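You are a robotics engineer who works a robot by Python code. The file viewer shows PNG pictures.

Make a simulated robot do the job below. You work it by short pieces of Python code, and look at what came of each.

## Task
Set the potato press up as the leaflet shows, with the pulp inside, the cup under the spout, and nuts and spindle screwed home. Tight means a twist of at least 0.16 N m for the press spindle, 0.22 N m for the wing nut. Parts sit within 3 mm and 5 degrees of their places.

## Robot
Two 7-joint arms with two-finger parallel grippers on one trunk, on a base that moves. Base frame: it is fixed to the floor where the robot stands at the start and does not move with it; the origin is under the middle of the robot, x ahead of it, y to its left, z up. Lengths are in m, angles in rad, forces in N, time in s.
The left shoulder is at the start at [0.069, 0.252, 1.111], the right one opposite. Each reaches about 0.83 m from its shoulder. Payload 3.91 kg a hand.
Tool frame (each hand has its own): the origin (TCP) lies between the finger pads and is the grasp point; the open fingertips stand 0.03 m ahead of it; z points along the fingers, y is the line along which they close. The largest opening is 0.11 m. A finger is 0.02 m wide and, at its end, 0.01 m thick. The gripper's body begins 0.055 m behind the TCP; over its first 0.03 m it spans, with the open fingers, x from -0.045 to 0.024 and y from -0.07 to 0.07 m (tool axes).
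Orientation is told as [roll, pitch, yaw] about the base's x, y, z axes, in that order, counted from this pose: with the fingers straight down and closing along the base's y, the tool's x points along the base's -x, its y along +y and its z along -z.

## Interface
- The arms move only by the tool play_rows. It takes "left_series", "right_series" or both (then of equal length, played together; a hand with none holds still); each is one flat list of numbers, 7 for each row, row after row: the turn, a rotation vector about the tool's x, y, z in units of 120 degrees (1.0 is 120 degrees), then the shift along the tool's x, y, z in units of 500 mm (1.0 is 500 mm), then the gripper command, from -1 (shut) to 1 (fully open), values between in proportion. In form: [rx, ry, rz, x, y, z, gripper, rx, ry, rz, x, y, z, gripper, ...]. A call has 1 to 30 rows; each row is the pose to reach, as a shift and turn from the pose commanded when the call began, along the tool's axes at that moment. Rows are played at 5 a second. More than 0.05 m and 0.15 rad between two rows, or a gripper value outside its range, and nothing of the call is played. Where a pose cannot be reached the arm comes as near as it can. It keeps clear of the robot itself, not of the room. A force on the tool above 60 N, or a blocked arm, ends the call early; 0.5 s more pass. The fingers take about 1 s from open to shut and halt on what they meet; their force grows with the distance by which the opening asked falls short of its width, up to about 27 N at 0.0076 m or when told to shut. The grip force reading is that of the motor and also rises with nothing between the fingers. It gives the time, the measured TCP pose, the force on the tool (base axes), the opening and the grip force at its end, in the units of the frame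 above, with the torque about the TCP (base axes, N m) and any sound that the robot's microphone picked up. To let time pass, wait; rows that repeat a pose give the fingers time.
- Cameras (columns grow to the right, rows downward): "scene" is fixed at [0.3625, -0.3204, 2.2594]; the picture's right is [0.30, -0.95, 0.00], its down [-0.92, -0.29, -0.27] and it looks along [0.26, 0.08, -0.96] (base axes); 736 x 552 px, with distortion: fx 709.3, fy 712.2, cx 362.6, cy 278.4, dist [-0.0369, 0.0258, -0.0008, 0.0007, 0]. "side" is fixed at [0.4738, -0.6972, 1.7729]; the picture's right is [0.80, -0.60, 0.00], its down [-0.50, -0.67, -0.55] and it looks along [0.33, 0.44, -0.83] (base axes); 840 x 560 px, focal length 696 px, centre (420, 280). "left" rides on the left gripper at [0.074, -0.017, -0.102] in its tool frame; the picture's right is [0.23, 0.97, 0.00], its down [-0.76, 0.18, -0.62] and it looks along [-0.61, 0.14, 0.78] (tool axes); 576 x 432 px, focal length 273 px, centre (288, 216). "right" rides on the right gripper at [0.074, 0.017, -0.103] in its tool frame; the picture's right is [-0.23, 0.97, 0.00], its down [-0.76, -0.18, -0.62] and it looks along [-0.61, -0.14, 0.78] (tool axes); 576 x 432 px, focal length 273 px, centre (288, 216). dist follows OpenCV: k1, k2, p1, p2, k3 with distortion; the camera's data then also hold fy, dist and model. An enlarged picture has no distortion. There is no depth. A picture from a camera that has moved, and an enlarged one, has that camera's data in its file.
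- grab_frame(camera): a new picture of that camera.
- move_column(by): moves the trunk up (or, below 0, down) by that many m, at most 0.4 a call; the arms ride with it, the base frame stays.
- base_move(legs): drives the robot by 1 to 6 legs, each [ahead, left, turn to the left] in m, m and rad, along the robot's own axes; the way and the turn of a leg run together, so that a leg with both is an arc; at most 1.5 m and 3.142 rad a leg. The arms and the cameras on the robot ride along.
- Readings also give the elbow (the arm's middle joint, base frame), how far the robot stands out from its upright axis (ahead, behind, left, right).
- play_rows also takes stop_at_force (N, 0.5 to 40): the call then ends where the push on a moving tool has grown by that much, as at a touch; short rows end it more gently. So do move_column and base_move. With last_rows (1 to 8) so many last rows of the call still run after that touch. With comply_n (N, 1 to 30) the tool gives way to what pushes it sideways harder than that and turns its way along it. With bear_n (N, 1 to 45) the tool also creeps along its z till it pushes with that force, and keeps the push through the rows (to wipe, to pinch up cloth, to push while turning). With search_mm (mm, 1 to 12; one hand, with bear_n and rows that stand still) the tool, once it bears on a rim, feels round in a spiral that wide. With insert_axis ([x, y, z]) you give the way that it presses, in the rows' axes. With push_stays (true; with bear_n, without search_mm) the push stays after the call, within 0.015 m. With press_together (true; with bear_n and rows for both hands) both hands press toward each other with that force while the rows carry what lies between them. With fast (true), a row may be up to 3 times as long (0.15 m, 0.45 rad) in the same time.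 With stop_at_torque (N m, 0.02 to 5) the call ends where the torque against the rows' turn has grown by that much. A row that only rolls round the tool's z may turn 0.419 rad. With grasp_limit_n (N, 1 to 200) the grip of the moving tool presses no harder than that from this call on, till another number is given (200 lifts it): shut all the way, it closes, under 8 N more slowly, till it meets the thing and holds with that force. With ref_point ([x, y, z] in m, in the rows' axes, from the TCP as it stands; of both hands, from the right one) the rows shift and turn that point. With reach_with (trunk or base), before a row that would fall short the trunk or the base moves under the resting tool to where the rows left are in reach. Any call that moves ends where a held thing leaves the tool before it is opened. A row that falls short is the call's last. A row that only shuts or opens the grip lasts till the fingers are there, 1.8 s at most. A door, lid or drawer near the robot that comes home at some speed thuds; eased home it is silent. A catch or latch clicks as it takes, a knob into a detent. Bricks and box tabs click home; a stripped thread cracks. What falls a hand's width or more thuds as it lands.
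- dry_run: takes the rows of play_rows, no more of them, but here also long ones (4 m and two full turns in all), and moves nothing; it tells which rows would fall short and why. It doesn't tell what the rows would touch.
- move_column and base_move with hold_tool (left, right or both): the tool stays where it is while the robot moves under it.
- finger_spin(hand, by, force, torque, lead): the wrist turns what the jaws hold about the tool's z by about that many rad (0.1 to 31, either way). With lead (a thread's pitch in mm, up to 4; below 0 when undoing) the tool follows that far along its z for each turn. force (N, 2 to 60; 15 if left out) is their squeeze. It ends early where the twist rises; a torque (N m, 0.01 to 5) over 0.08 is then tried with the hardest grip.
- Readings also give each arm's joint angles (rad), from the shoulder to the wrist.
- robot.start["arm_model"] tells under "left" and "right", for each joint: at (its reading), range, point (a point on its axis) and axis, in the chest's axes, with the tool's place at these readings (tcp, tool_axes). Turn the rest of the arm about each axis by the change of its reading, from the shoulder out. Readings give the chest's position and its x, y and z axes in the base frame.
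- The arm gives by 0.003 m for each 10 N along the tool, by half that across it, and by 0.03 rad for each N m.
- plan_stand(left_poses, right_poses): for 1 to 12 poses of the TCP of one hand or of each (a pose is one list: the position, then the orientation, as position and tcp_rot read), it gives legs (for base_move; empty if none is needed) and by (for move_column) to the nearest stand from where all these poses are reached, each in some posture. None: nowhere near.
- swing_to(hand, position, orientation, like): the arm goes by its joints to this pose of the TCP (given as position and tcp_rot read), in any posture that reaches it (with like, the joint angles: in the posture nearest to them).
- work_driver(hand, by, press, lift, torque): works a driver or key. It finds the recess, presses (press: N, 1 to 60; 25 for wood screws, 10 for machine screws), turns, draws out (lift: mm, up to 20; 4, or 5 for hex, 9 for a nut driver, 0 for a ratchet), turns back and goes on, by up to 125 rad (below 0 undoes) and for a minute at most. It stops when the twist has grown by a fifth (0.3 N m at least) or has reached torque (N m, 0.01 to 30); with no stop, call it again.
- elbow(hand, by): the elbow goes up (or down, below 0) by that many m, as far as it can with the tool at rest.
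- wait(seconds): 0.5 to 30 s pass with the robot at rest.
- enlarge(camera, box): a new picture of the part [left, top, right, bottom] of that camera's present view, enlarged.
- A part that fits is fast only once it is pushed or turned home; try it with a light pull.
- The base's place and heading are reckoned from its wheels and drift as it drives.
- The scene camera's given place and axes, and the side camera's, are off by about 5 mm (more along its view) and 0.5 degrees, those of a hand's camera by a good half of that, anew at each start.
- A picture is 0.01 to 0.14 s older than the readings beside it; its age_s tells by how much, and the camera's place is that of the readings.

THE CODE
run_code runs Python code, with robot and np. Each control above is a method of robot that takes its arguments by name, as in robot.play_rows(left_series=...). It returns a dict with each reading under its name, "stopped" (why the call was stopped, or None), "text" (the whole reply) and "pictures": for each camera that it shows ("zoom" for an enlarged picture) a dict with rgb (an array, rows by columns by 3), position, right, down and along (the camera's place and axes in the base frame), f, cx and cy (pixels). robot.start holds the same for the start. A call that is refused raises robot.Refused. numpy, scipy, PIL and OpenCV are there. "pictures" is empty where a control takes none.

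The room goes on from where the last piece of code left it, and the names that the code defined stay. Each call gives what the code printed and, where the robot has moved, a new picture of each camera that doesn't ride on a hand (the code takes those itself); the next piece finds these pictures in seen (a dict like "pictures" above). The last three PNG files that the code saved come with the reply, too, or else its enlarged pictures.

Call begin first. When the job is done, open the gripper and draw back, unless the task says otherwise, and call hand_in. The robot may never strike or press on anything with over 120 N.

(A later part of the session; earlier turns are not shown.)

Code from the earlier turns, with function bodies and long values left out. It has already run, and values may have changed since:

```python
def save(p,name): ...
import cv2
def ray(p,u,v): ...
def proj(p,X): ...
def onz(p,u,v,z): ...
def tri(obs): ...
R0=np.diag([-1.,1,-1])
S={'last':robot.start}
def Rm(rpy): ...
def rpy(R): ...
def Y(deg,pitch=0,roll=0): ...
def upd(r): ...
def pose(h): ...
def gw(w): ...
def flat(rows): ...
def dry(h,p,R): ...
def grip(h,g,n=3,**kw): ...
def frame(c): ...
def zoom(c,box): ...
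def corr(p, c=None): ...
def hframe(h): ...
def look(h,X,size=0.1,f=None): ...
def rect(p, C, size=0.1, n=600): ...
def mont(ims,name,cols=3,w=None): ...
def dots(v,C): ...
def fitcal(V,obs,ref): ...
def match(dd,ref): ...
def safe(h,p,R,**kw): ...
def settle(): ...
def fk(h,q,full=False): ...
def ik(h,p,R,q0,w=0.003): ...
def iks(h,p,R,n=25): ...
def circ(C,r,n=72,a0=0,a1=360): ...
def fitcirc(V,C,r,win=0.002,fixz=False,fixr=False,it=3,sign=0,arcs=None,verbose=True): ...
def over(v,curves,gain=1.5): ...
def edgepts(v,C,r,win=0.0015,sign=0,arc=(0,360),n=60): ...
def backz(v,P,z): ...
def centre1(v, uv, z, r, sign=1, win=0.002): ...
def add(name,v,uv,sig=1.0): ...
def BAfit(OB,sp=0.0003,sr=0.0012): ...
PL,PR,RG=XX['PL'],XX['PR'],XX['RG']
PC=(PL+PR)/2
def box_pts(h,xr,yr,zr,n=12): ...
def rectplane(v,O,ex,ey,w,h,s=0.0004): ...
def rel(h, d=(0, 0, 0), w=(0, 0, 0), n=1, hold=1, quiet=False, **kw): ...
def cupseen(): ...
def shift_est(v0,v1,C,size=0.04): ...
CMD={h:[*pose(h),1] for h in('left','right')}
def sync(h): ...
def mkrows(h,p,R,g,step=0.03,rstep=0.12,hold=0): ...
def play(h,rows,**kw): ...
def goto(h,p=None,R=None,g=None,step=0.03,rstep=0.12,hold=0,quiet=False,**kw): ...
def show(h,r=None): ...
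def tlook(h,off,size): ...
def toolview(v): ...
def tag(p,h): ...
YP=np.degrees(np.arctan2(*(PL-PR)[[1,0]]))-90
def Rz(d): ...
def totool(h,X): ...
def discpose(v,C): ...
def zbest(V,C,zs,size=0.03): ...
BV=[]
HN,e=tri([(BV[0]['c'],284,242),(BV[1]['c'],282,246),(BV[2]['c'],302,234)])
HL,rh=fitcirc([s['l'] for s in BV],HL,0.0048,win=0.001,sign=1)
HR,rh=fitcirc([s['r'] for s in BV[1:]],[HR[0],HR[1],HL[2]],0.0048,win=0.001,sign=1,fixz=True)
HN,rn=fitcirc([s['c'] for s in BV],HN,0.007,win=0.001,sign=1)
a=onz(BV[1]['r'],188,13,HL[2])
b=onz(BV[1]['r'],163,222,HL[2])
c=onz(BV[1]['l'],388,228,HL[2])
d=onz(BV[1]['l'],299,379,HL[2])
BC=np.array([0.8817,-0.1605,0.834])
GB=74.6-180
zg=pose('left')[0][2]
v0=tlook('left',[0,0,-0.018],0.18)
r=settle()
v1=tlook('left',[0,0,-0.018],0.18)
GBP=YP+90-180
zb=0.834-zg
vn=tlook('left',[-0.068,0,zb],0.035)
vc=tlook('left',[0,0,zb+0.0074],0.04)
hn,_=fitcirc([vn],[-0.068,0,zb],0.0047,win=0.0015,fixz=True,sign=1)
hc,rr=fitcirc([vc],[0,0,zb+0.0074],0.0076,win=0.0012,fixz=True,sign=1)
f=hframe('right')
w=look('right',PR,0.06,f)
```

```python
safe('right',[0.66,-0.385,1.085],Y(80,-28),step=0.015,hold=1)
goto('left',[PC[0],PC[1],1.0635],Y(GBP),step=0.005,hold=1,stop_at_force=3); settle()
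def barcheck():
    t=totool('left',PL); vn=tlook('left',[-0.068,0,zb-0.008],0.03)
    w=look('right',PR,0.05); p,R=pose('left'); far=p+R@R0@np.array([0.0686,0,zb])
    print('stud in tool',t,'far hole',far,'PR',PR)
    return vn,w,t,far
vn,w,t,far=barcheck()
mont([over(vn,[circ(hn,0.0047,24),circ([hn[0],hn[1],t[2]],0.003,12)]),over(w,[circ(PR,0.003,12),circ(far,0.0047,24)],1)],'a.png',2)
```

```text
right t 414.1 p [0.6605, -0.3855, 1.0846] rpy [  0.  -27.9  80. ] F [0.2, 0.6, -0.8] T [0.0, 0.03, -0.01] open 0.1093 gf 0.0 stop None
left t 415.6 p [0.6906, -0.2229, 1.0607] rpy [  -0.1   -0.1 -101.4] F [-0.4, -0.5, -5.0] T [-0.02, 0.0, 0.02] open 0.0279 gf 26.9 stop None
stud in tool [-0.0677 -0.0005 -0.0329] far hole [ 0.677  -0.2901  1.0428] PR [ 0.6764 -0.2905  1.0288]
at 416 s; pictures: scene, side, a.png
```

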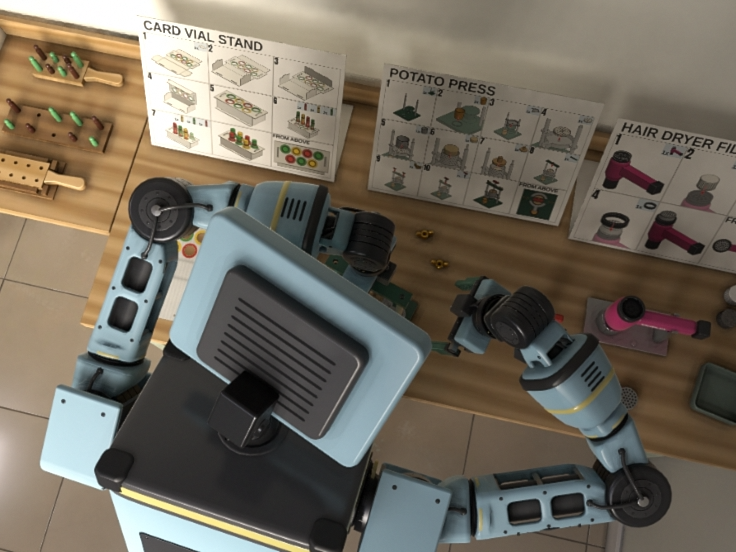

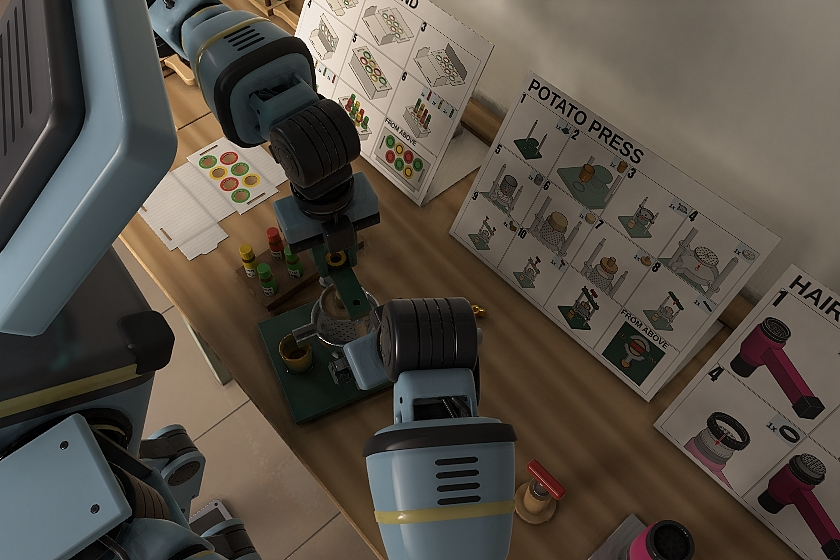

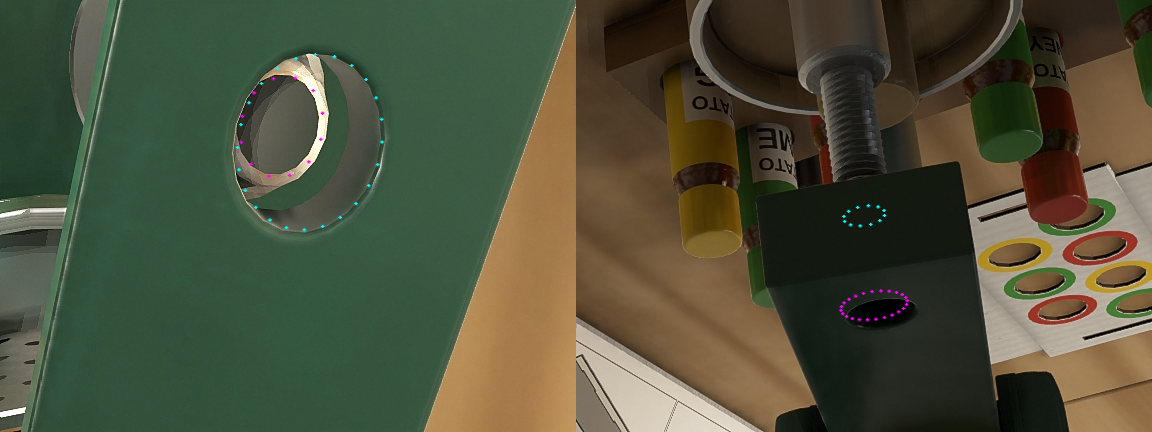

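```python
r=goto('left',[PC[0]-0.0002,PC[1],1.029],Y(GBP),step=0.0013,hold=1,stop_at_force=5); r=settle(); show('left'); print(r['left_mean force'])
vn,w,t,far=barcheck()
mont([over(vn,[circ(hn,0.0047,24),circ([hn[0],hn[1],t[2]],0.003,12)]),over(w,[circ(PR,0.003,12),circ(far,0.0047,24)],1)],'a.png',2)
```

```text
left t 421.3 p [0.6893, -0.2227, 1.0388] rpy [  -0.1   -0.1 -101.4] F [0.4, 0.3, -2.7] T [-0.01, -0.01, 0.01] open 0.0279 gf 26.8 stop stopped in row 23 (left hand): the force on the tool changed by as much as was asked; the commanded pose now lies on the row's line, as far along as the tool got
left t 421.8 p [0.6893, -0.2227, 1.0388] rpy [  -0.1   -0.1 -101.4] F [-0.5, 0.6, -2.7] T [-0.01, -0.03, 0.02] open 0.0279 gf 26.4 stop None
[-0.23, 0.29, -2.67]
stud in tool [-0.0679  0.0008 -0.0109] far hole [ 0.6757 -0.29    1.0208] PR [ 0.6764 -0.2905  1.0288]
at 422 s; pictures: scene, side, a.png
```

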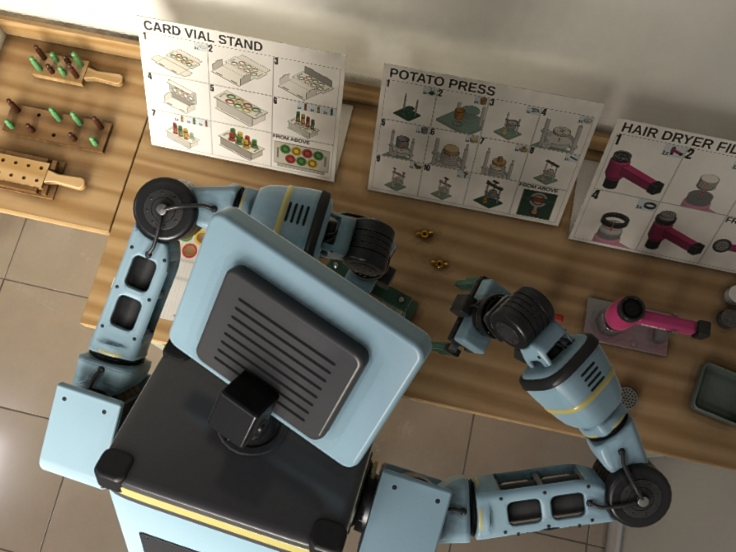

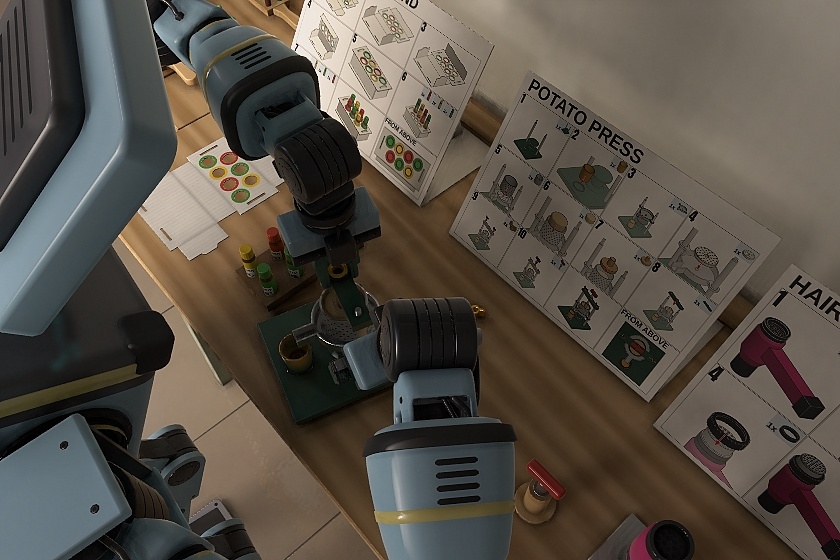

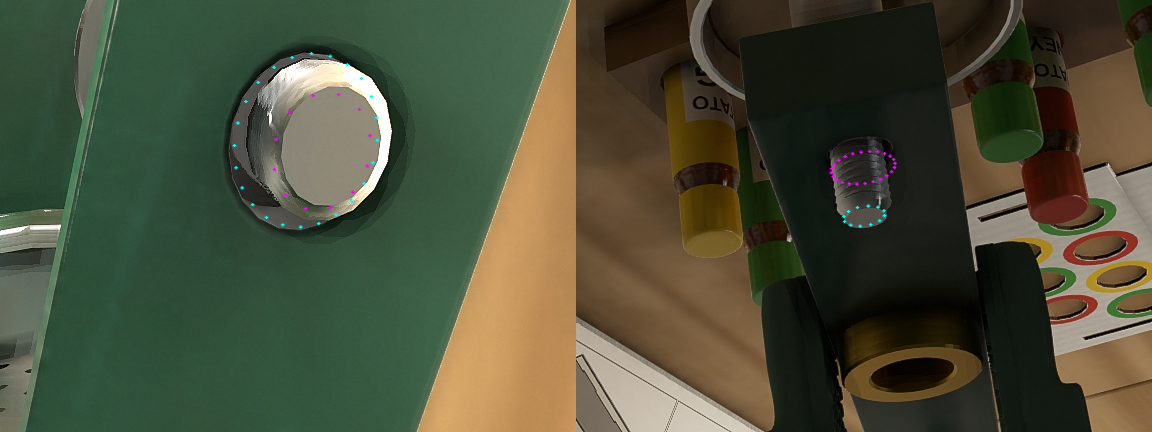

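```python
p=CMD['left'][0].copy()
r=goto('left',p-[0,0,0.006],Y(GBP),step=0.0007,hold=1,stop_at_force=7); r=settle(); show('left'); print(r['left_mean force'])
grip('left',gw(0.045),n=3)
p=CMD['left'][0].copy()
goto('left',[p[0],p[1],1.11],Y(GBP),step=0.008,hold=1,stop_at_force=4)
safe('left',[0.72,-0.02,1.12],Y(-60))
safe('right',[0.66,-0.39,1.0],Y(80,-60),step=0.015,hold=1); settle()
f=hframe('right'); w=look('right',PR-[0,0,0.02],0.06,f); w2=look('right',PL-[0,0,0.02],0.06,f)
mont([f,over(w,[circ([PR[0],PR[1],1.003],0.007,24),circ(PR,0.003,12)],1.3)],'a.png',2)
```

```text
left t 423.6 p [0.6894, -0.2227, 1.0388] rpy [   0.    -0.1 -101.4] F [-0.3, -1.0, -2.6] T [0.01, 0.01, 0.01] open 0.0279 gf 26.6 stop stopped in row 6 (left hand): the force on the tool changed by as much as was asked; the commanded pose now lies on the row's line, as far along as the tool got
left t 424.1 p [0.6907, -0.222, 1.0383] rpy [  -0.1   -0.1 -101.4] F [-0.4, -0.6, -2.7] T [0.0, -0.04, 0.02] open 0.0279 gf 27.4 stop None
[-0.08, -0.29, -2.95]
left t 425.0 p [0.6907, -0.222, 1.0383] rpy [  -0.1   -0.1 -101.4] F [-0.6, -0.1, -0.2] T [0.0, -0.04, 0.03] open 0.0449 gf 0.2 stop None
left t 428.3 p [0.6906, -0.2244, 1.1083] rpy [  -0.1   -0.1 -101.4] F [0.5, 0.5, -0.3] T [0.05, 0.02, 0.04] open 0.0449 gf 0.1 stop None
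left t 430.2 p [0.7161, -0.0201, 1.12] rpy [  0.2   0.1 -59.8] F [0.8, -0.2, 0.4] T [0.0, 0.0, 0.01] open 0.0449 gf 0.0 stop None
right t 431.9 p [0.6607, -0.39, 1.0] rpy [  0.1 -60.   79.8] F [0.0, 0.1, -0.7] T [0.02, -0.02, -0.01] open 0.1093 gf 0.0 stop None
at 432 s; pictures: scene, side, a.png
```

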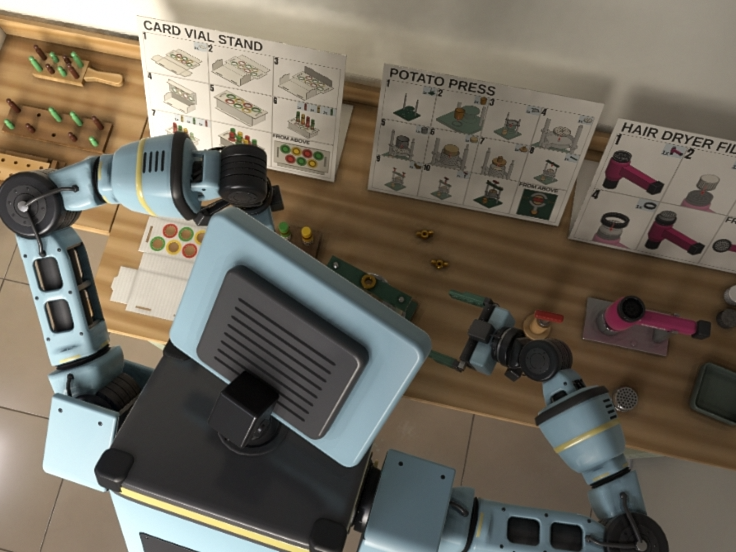

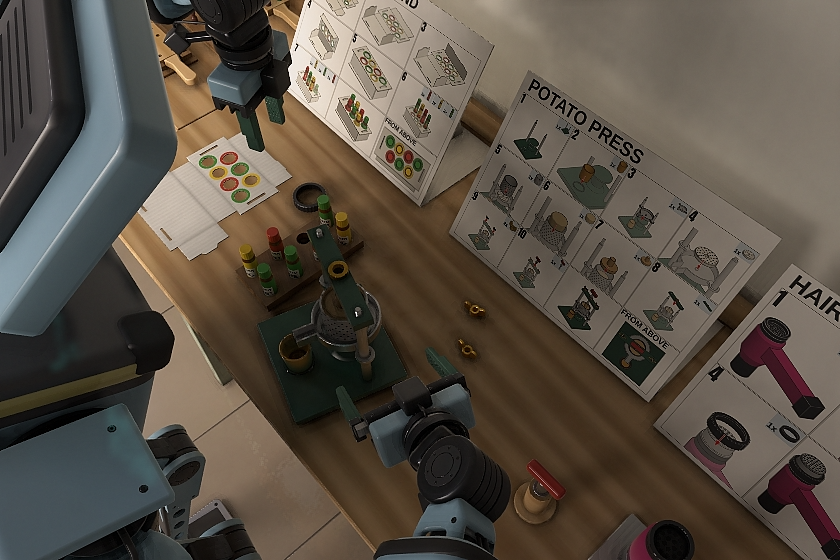

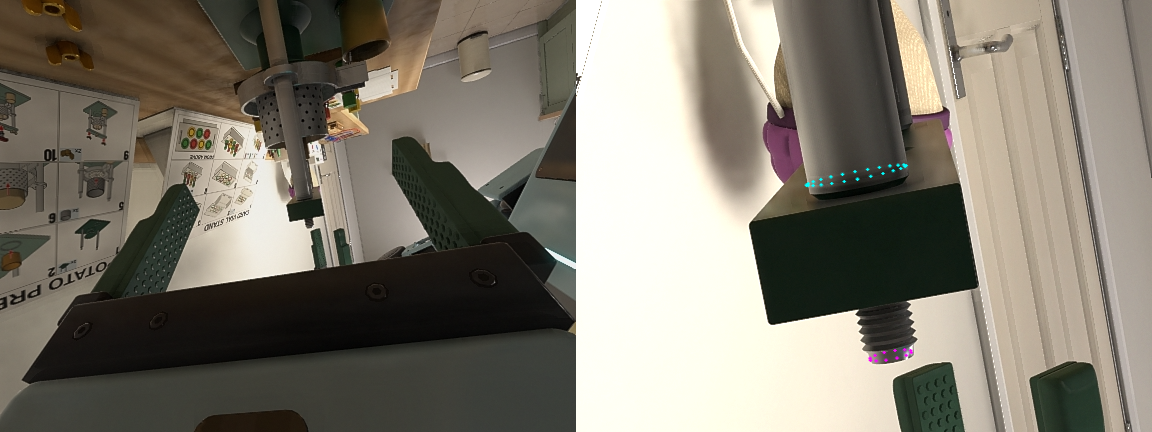

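```python
w=look('right',PR-[0,0,0.005],0.02,f)
dirn=(PR-w['position']); dirn[2]=0; dirn/=np.linalg.norm(dirn); ex=np.array([dirn[1],-dirn[0],0])
im=rectplane(w,PR-[0,0,0.008],ex,[0,0,-1],0.024,0.024,0.00005)
for k in range(0,480,20): cv2.line(im,(0,k),(15 if k%100 else 40,k),(255,0,0),1)
N1=np.array([0.877,-0.294,0.832]);N2=np.array([0.824,-0.340,0.832]); NV=[]
safe('right',[0.72,-0.44,1.03],Y(60),step=0.02)
for p,R in [([0.80,-0.40,0.93],Y(60,-20)),([0.85,-0.32,0.91],Y(60)),([0.85,-0.32,0.91],Y(0))]:
    if safe('right',p,R,step=0.02,hold=1) is None: continue
    settle(); f=hframe('right'); print(S['last']['right_elbow'])
    NV.append(dict(f=f,a=look('right',N1,0.05,f),b=look('right',N2,0.05,f)))
mont([im],'a.png',1)
mont([over(s[k],[],1.5) for k in 'ab' for s in NV],'b.png',3)
```

```text
right t 434.7 p [0.7212, -0.4398, 1.0315] rpy [-0.2  0.1 59.8] F [0.8, 0.2, 0.5] T [0.01, 0.03, -0.01] open 0.1093 gf 0.0 stop None
right t 436.6 p [0.7991, -0.4003, 0.9286] rpy [ -0.2 -19.7  60. ] F [-0.6, -0.6, 0.8] T [-0.04, -0.06, 0.07] open 0.1093 gf 0.0 stop None
[0.5394, -0.6652, 1.1038]
right t 438.7 p [0.8515, -0.3201, 0.9108] rpy [ 0.3  0.1 59.9] F [-0.2, -0.9, 0.2] T [-0.04, 0.0, 0.05] open 0.1093 gf 0.0 stop None
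[0.6383, -0.5438, 1.1116]
right t 441.5 p [0.85, -0.322, 0.91] rpy [0.3 0.2 0.1] F [0.0, 0.1, 0.5] T [-0.02, 0.03, 0.01] open 0.1093 gf 0.0 stop None
[0.6358, -0.5451, 1.1124]
at 442 s; pictures: scene, side, a.png, b.png
```

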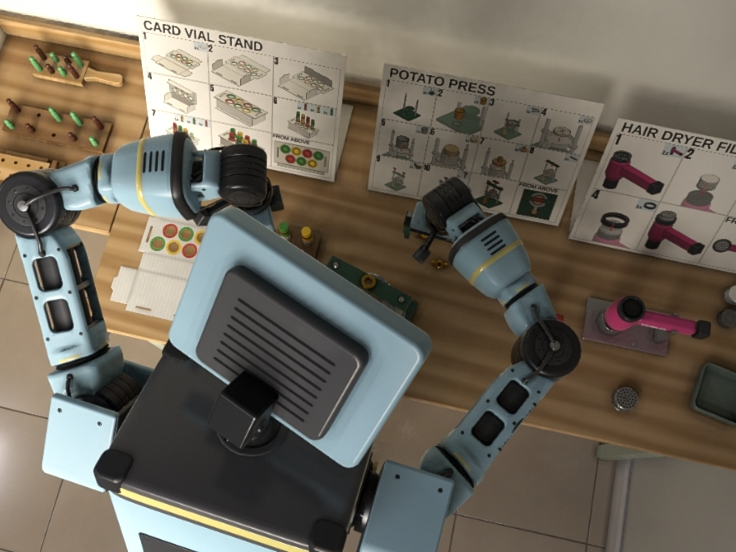

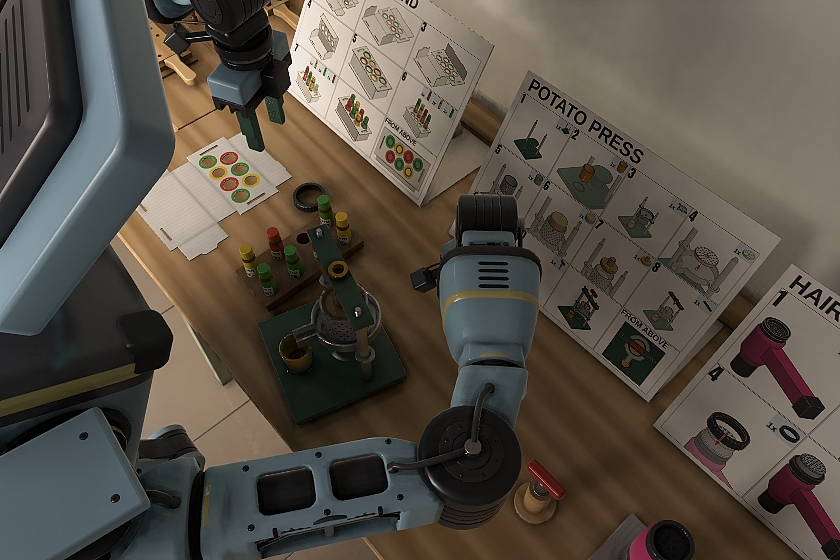

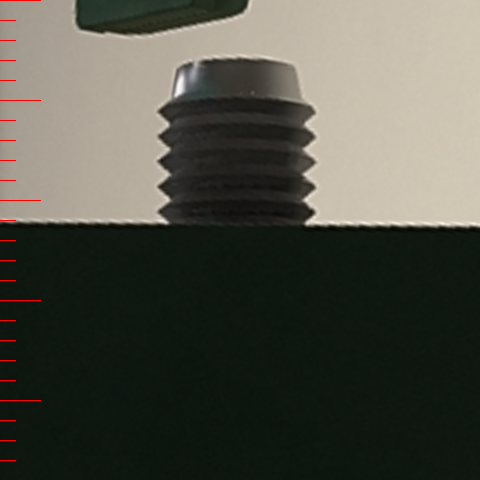

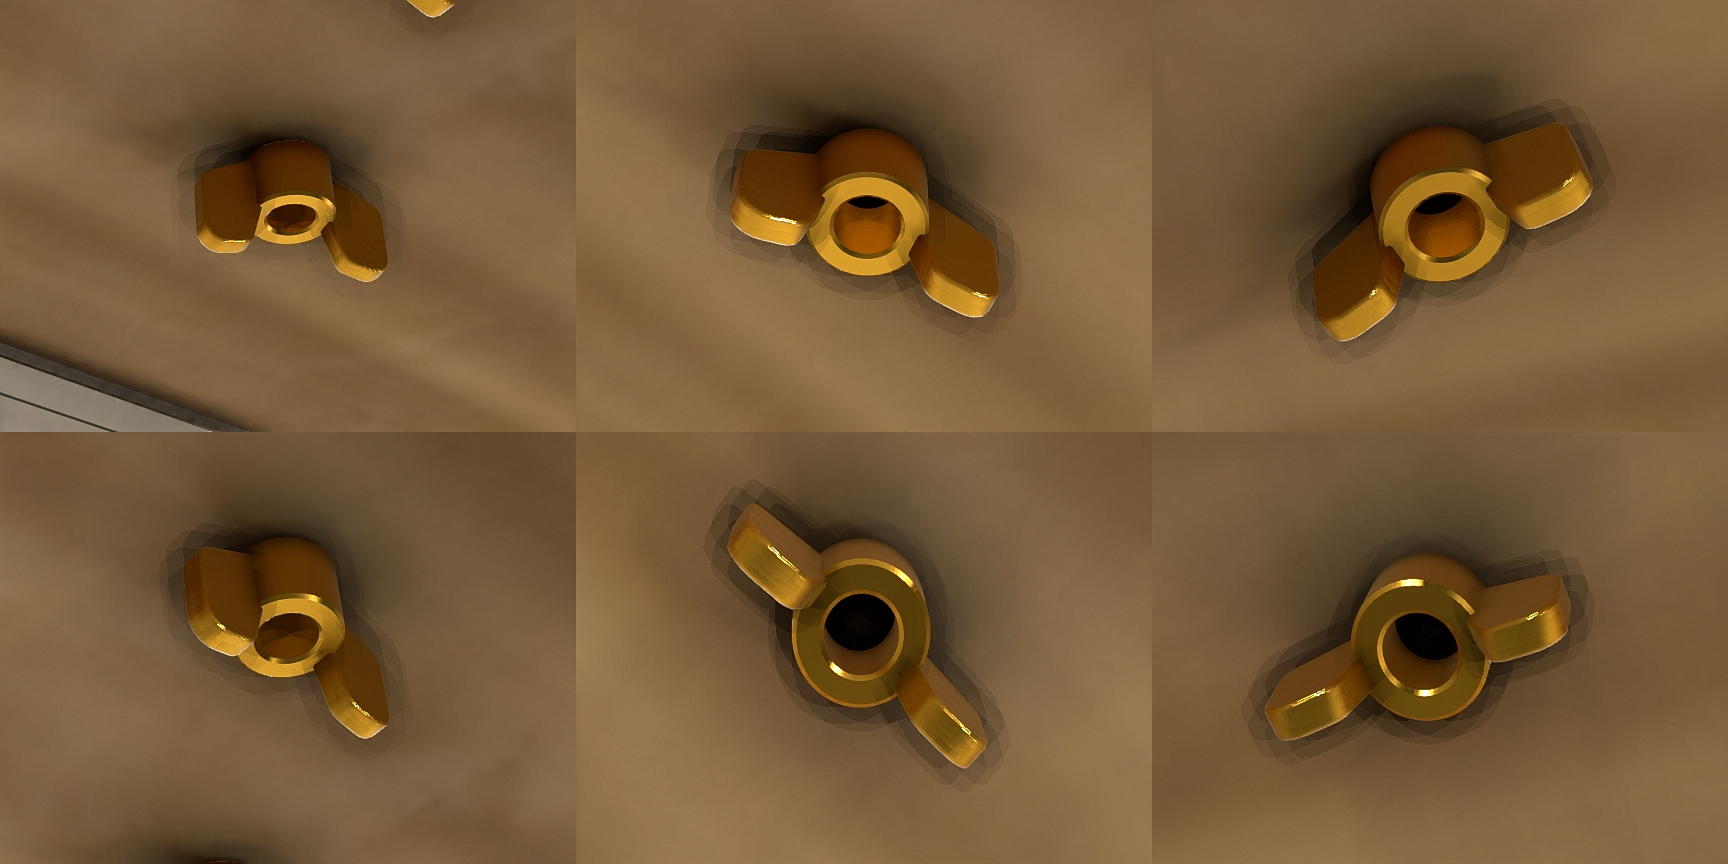

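```python
N1,e=tri([(NV[0]['a'],292,219),(NV[1]['a'],291,226),(NV[2]['a'],292,227)]);print(N1,e)
N2,e=tri([(NV[0]['b'],291,205),(NV[1]['b'],286,203),(NV[2]['b'],268,220)]);print(N2,e)
N1,r1=fitcirc([s['a'] for s in NV[1:]],N1,0.0045,win=0.0008,fixz=True); N2,r2=fitcirc([s['b'] for s in NV[1:]],N2,0.0045,win=0.0008,fixz=True)
print(tri([(NV[1]['a'],190,226),(NV[2]['a'],208,317)]),tri([(NV[1]['a'],385,297),(NV[2]['a'],404,205)]))
print(tri([(NV[1]['b'],190,135),(NV[2]['b'],158,285)]),tri([(NV[1]['b'],368,300),(NV[2]['b'],372,205)]))
def grid(im,n=10):
    im=np.clip(im*1.5,0,255).astype(np.uint8); H=im.shape[0]
    cv2.line(im,(H//2,0),(H//2,H),(0,255,255),1); cv2.line(im,(0,H//2),(H,H//2),(0,255,255),1); return im
mont([grid(rect(s[k],[N[0],N[1],0.839],0.05,500)) for k,N in(('a',N1),('b',N2)) for s in NV],'a.png',3)
```

```text
[ 0.8773 -0.2934  0.833 ] [0.0008, 0.0003, 0.0008]
[ 0.823  -0.3417  0.8327] [0.0009, 0.0004, 0.0009]
circle [ 0.878  -0.2933  0.833 ] r 0.0046 med 0.192 n 163
circle [ 0.8233 -0.3414  0.8327] r 0.00433 med 0.067 n 133
(array([ 0.8824, -0.3057,  0.8422]), [0.0002, 0.0002]) (array([ 0.8721, -0.2816,  0.8427]), [0.0004, 0.0004])
(array([ 0.8252, -0.3548,  0.8413]), [0.0003, 0.0003]) (array([ 0.8222, -0.3289,  0.8412]), [0.0002, 0.0002])
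at 442 s; pictures: a.png
```

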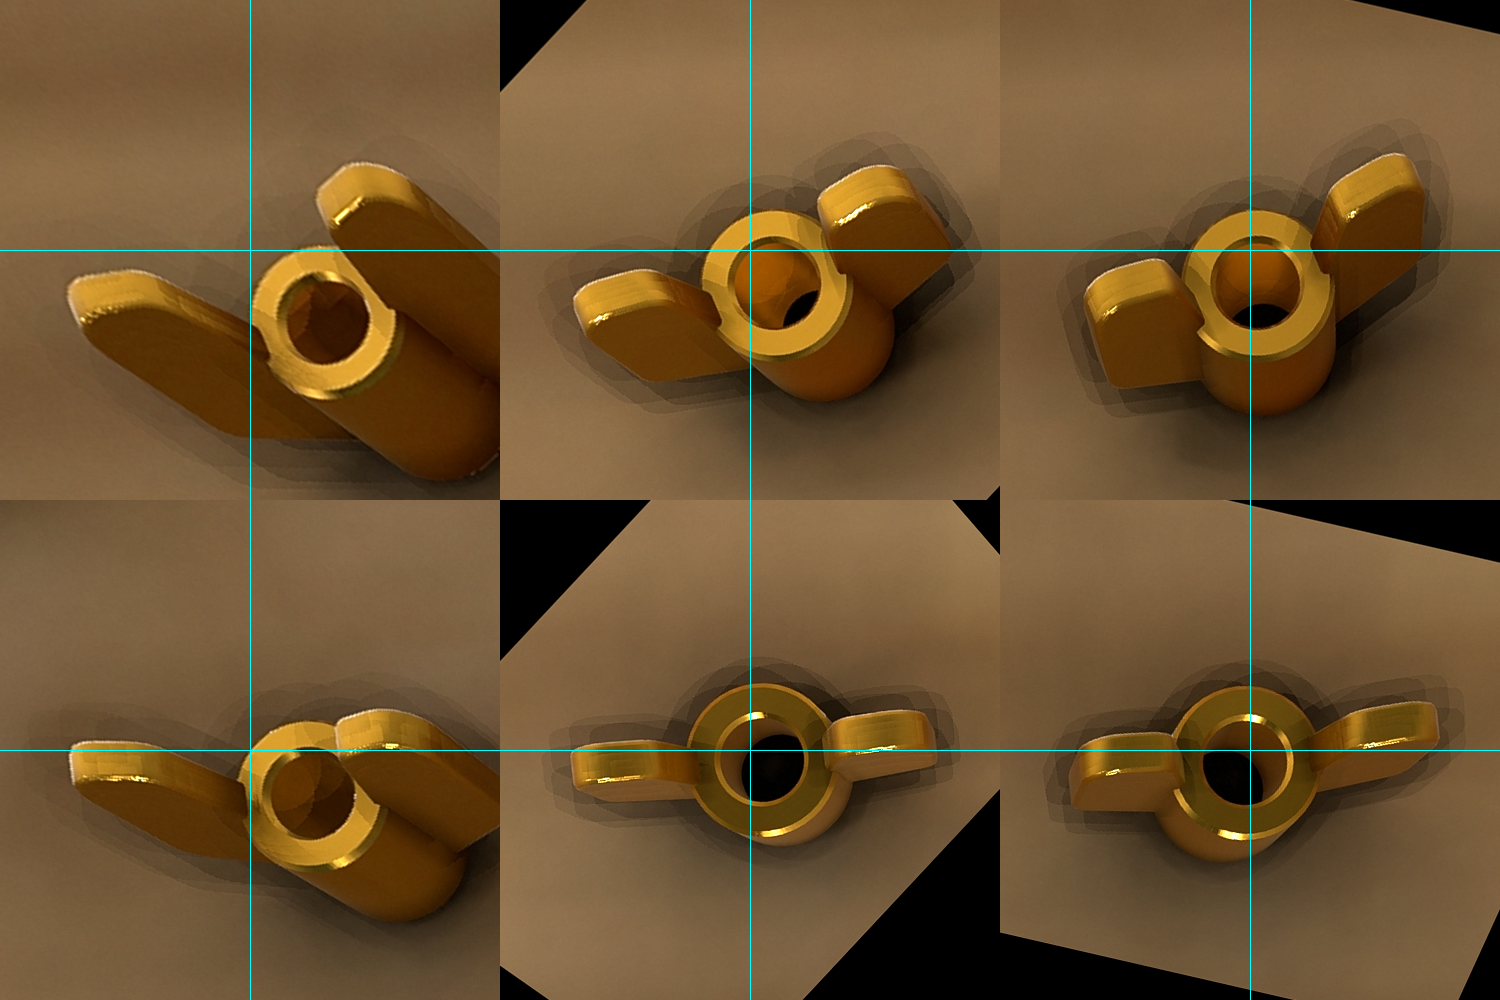

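```python
def picknut(N,ang):
    safe('right',[N[0],N[1],0.91],Y(ang),g=gw(0.034),step=0.02)
    goto('right',[N[0],N[1],0.875],Y(ang),step=0.008,hold=1,stop_at_force=4); settle()
    v=look('right',N,0.045); C,rr=fitcirc([v],N,0.0077,win=0.001,fixz=True,fixr=True)
    c=(C+N)/2
    goto('right',[c[0],c[1],0.853],Y(ang),step=0.003,hold=1,stop_at_force=4)
    grip('right',-1,n=4,grasp_limit_n=200); settle(); zg=pose('right')[0][2]
    v0=tlook('right',[0,0,-0.02],0.045)
    goto('right',[c[0],c[1],0.87],Y(ang),step=0.004,hold=1); settle()
    v1=tlook('right',[0,0,-0.02],0.045)
    return over(v,[circ(C,0.0077,24)]),v0,v1,zg
o,v0,v1,zg=picknut(N2,96.6)
zn=0.8328-zg
Cn,_=fitcirc([v1],[0,0,zn],0.0045,win=0.001,fixz=True)
mont([o,over(v0,[]),over(v1,[circ(Cn,0.0045,18),circ(Cn,0.0077,24),circ(Cn-[0,0,0.0123],0.0077,24)])],'a.png',3)
```

```text
right t 445.4 p [0.8223, -0.3423, 0.9105] rpy [ 0.1 -0.1 96.9] F [0.8, -0.7, -0.3] T [-0.03, 0.0, -0.01] open 0.0341 gf 0.1 stop None
right t 447.5 p [0.8242, -0.342, 0.8743] rpy [ 0.1 -0.1 96.8] F [-0.9, -0.1, -0.1] T [0.01, 0.0, 0.02] open 0.0341 gf 0.0 stop None
circle [ 0.8231 -0.3418  0.8327] r 0.0077 med 0.109 n 88
right t 450.0 p [0.8219, -0.3404, 0.8537] rpy [ 0.1 -0.1 96.8] F [0.0, 0.1, 0.5] T [0.02, 0.01, -0.01] open 0.0341 gf 0.0 stop None
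right t 451.4 p [0.8219, -0.3407, 0.8538] rpy [-0.1  0.1 96.5] F [0.4, 0.8, 0.7] T [0.0, 0.03, -0.03] open 0.0148 gf 27.1 stop None
right t 453.3 p [0.825, -0.3421, 0.8694] rpy [-0.1  0.1 96.5] F [0.0, -0.8, -0.7] T [-0.02, 0.02, 0.03] open 0.0148 gf 27.1 stop None
circle [-0.0009  0.0004 -0.021 ] r 0.00474 med 0.093 n 81
at 454 s; pictures: scene, side, a.png
```

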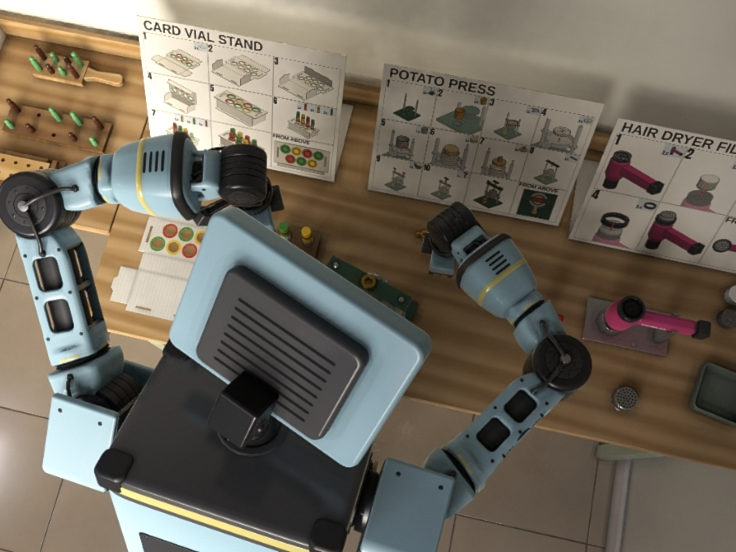

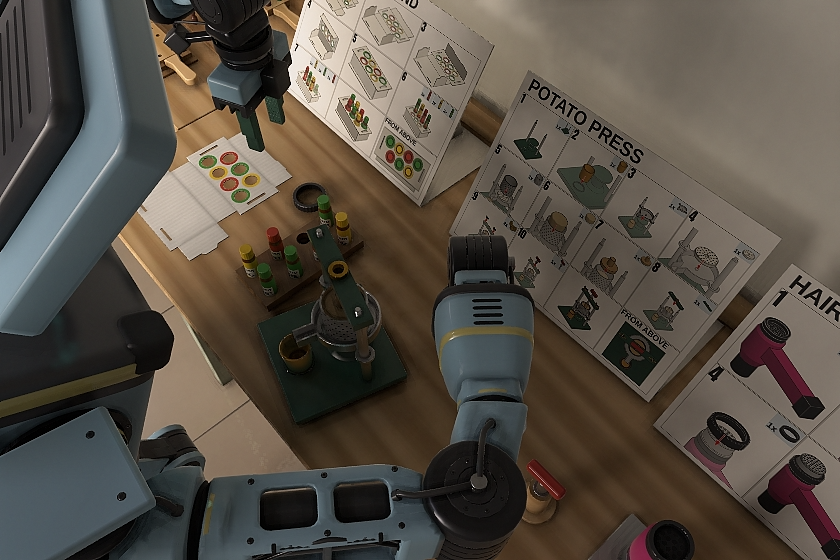

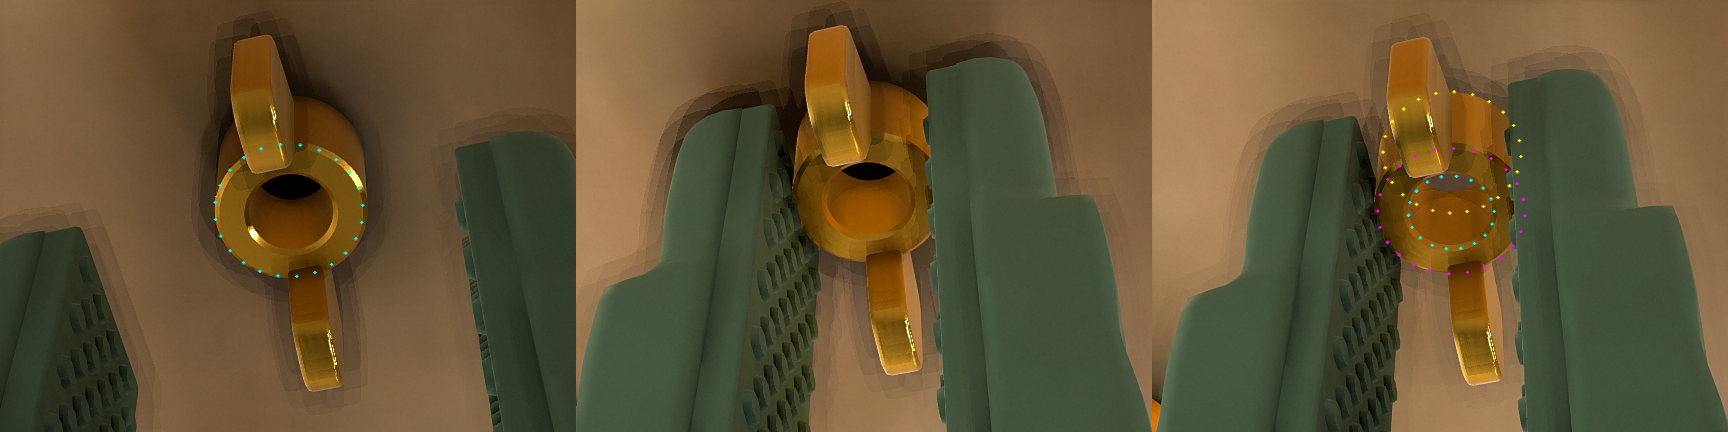

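```python
offn=np.array([-0.0010,0.0004,0.8205-zg])
safe('right',[0.81,-0.35,1.10],Y(96.6),step=0.02)
safe('left',[0.77,-0.08,1.10],Y(-115,-30),g=1,step=0.02)
safe('left',[0.77,-0.09,1.065],Y(-115,-60),step=0.02)
safe('right',[PR[0],PR[1],1.10],Y(96.6),step=0.02,hold=1); r=settle()
print([l for l in r['text'].split('\n') if 'allow' in l], r['right_joint angles'])
print(dry('right',[PR[0],PR[1],1.07],Y(225)),dry('right',[PR[0],PR[1],1.07],Y(-70)))
f=hframe('left'); w=look('left',PR+[0,0,0.015],0.08,f)
mont([f,w,hframe('right')],'a.png',3)
```

```text
right t 456.6 p [0.8092, -0.3501, 1.0984] rpy [-0.1  0.2 96.6] F [-1.1, 0.2, -1.1] T [-0.02, 0.02, -0.03] open 0.0148 gf 27.2 stop None
left t 459.0 p [0.7705, -0.0788, 1.0993] rpy [  -0.2  -29.9 -114.9] F [0.1, -0.3, 0.7] T [-0.03, 0.02, -0.02] open 0.1096 gf 0.1 stop None
left t 460.5 p [0.7718, -0.0898, 1.0662] rpy [   0.7  -59.9 -115.8] F [-0.6, 0.3, 0.5] T [0.02, 0.02, 0.02] open 0.1096 gf 0.1 stop None
right t 462.7 p [0.6784, -0.2884, 1.0991] rpy [-0.1  0.1 96.5] F [-0.6, -0.2, 0.4] T [0.03, 0.0, 0.02] open 0.0148 gf 27.0 stop None
[] [2.351, 0.665, -1.417, 2.028, 1.943, -1.765, -0.264]
every row is in reach every row is in reach
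at 463 s; pictures: scene, side, a.png
```

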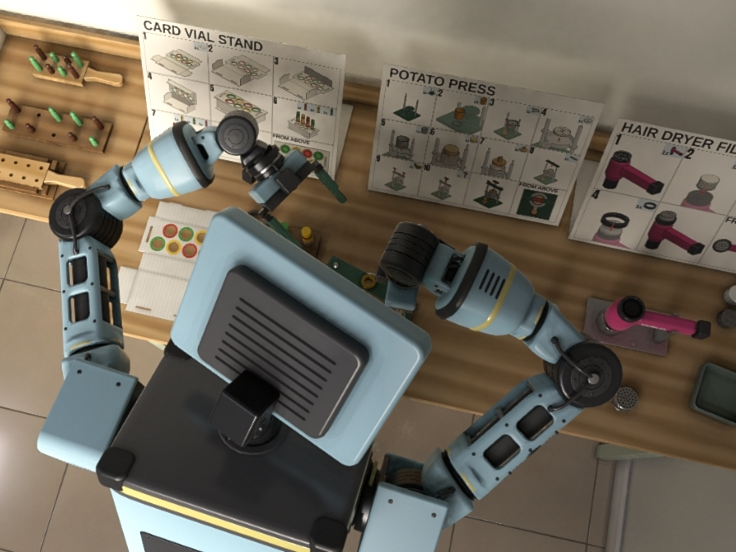

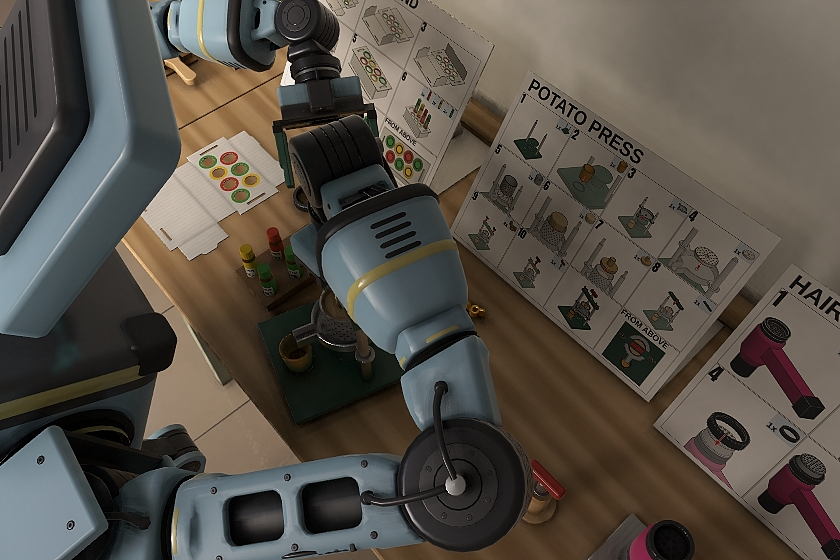

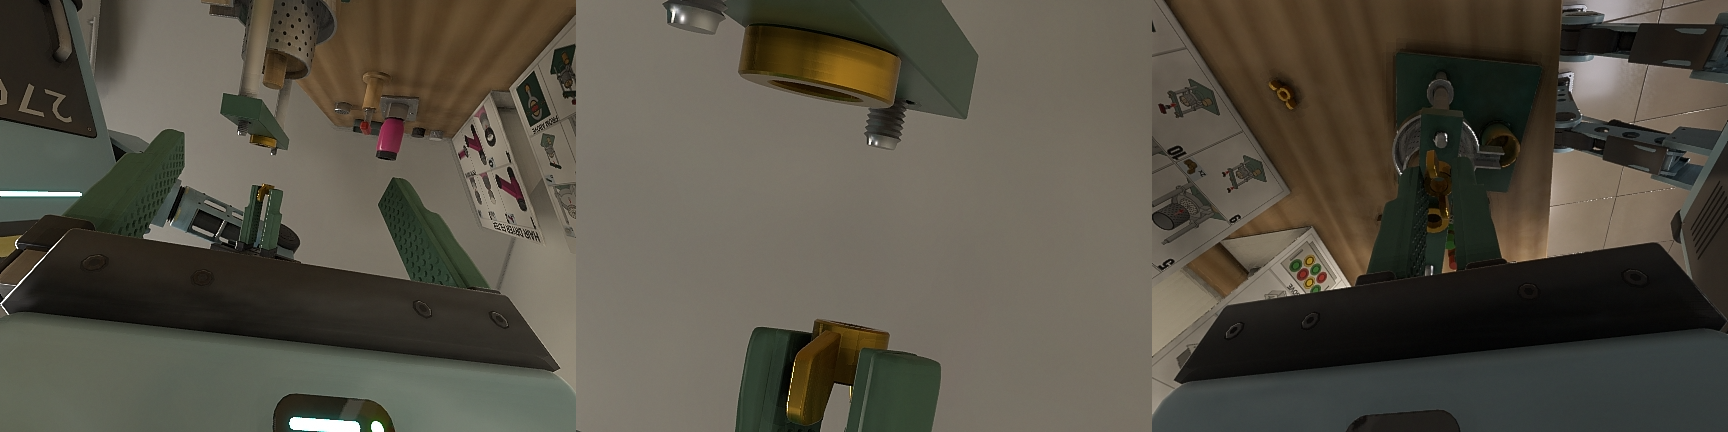

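```python
safe('left',[0.795,-0.10,1.065],Y(-121,-60),step=0.02)
def nuttcp(P,yaw,z,off): return np.array([P[0],P[1],z])-Rz(yaw)@np.array([off[0],off[1],0])
safe('right',nuttcp(PR,225,1.09,offn),Y(225),rstep=0.14)
goto('right',nuttcp(PR,225,1.069,offn),Y(225),step=0.005,hold=1,stop_at_force=3); settle()
def watch(P,size=0.05,dz=0.002,h='left'):
    w=look(h,P+[0,0,dz],size)
    dirn=(P-w['position']); dirn[2]=0; dirn/=np.linalg.norm(dirn); ex=np.array([dirn[1],-dirn[0],0])
    im=np.clip(rectplane(w,P+[0,0,dz],ex,[0,0,-1],size,size,size/500)*1.4,0,255).astype(np.uint8)
    for k in range(0,500,int(0.005/size*500)): cv2.line(im,(0,k),(20,k),(255,0,0),1)
    return im
t=totool('right',PR); v=tlook('right',[0,0,-0.032],0.045); print(t,S['last']['right_joint angles'])
mont([watch(PR),over(v,[circ(t,0.003,12),circ(offn,0.0077,24),circ([offn[0],offn[1],t[2]],0.003,12)])],'a.png',2)
```

```text
left t 464.0 p [0.7953, -0.1003, 1.064] rpy [  -0.3  -60.  -120.7] F [0.8, 0.5, 0.6] T [-0.01, -0.01, 0.01] open 0.1096 gf 0.1 stop None
right t 467.8 p [0.6741, -0.2901, 1.091] rpy [  -0.1    0.1 -134.9] F [-0.9, -0.4, 0.1] T [0.0, 0.02, -0.01] open 0.0148 gf 27.4 stop None
right t 469.3 p [0.6732, -0.2912, 1.0695] rpy [   0.     0.1 -135. ] F [0.8, 0.7, 0.1] T [0.01, 0.02, -0.02] open 0.0148 gf 27.1 stop None
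[-0.0022  0.0017 -0.0405] [2.162, 0.675, -1.335, 2.091, 1.822, -1.791, -2.468]
at 470 s; pictures: scene, side, a.png
```

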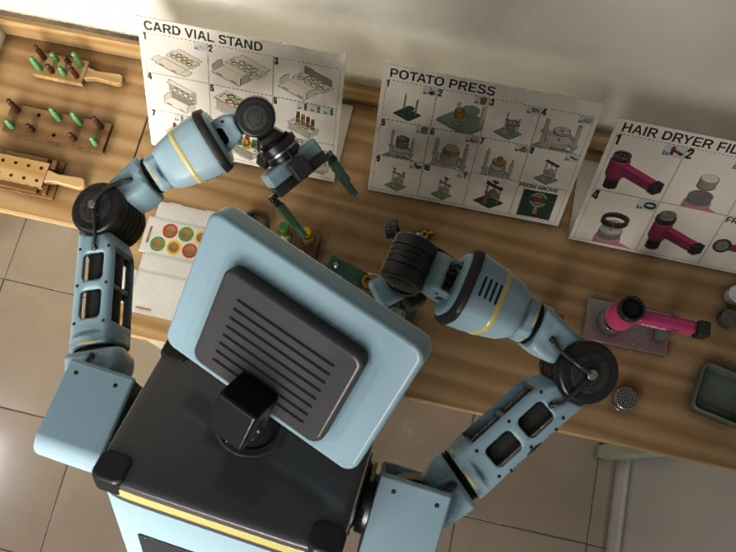

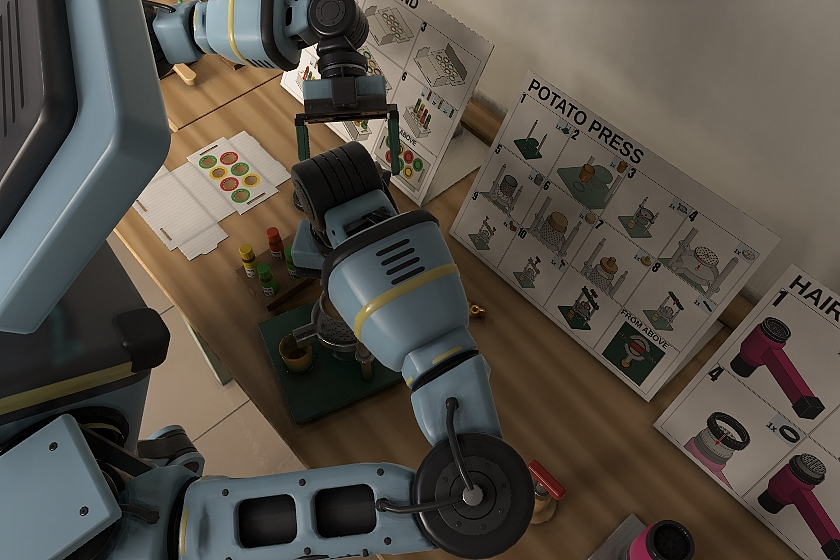

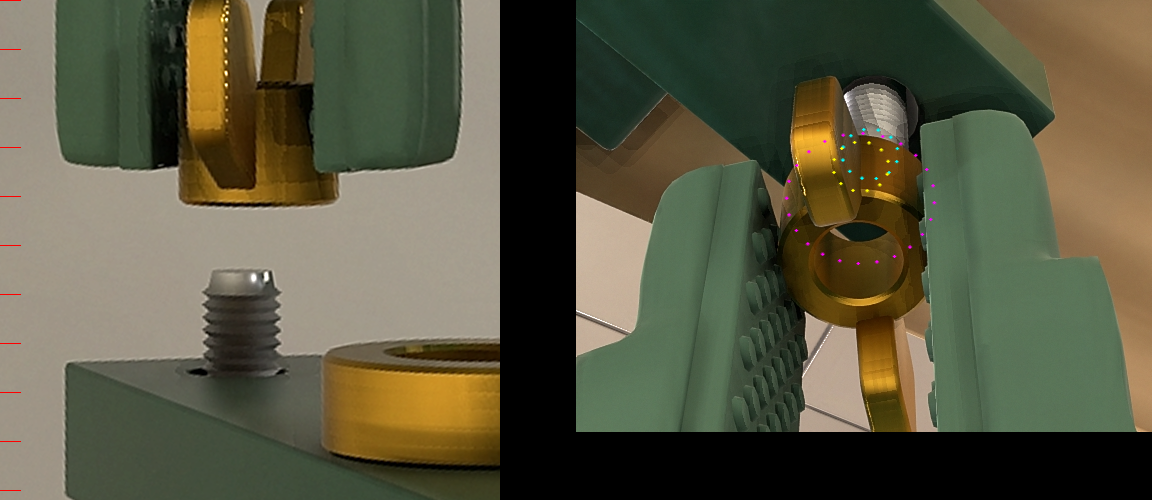

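```python
def nudge(h,d,**kw):
    return goto(h,CMD[h][0]+np.array(d),CMD[h][1],hold=1,**kw)
nudge('right',[0.0017,0,-0.004],step=0.002,stop_at_force=3); settle()
t=totool('right',PR); v=tlook('right',[0,0,-0.032],0.045); print(t,CMD['right'][0])
mont([watch(PR),over(v,[circ(t-[0,0,0.0105],0.0048,18),circ(offn,0.0077,24),circ([offn[0],offn[1],t[2]-0.0105],0.0048,18)])],'a.png',2)
```

```text
right t 470.8 p [0.6773, -0.2908, 1.066] rpy [   0.    0. -135.] F [-0.2, 0.0, 0.2] T [-0.02, -0.04, -0.01] open 0.0148 gf 27.1 stop None
[ 0.0004 -0.0008 -0.0373] [ 0.6768 -0.2909  1.0653]
at 471 s; pictures: scene, side, a.png
```

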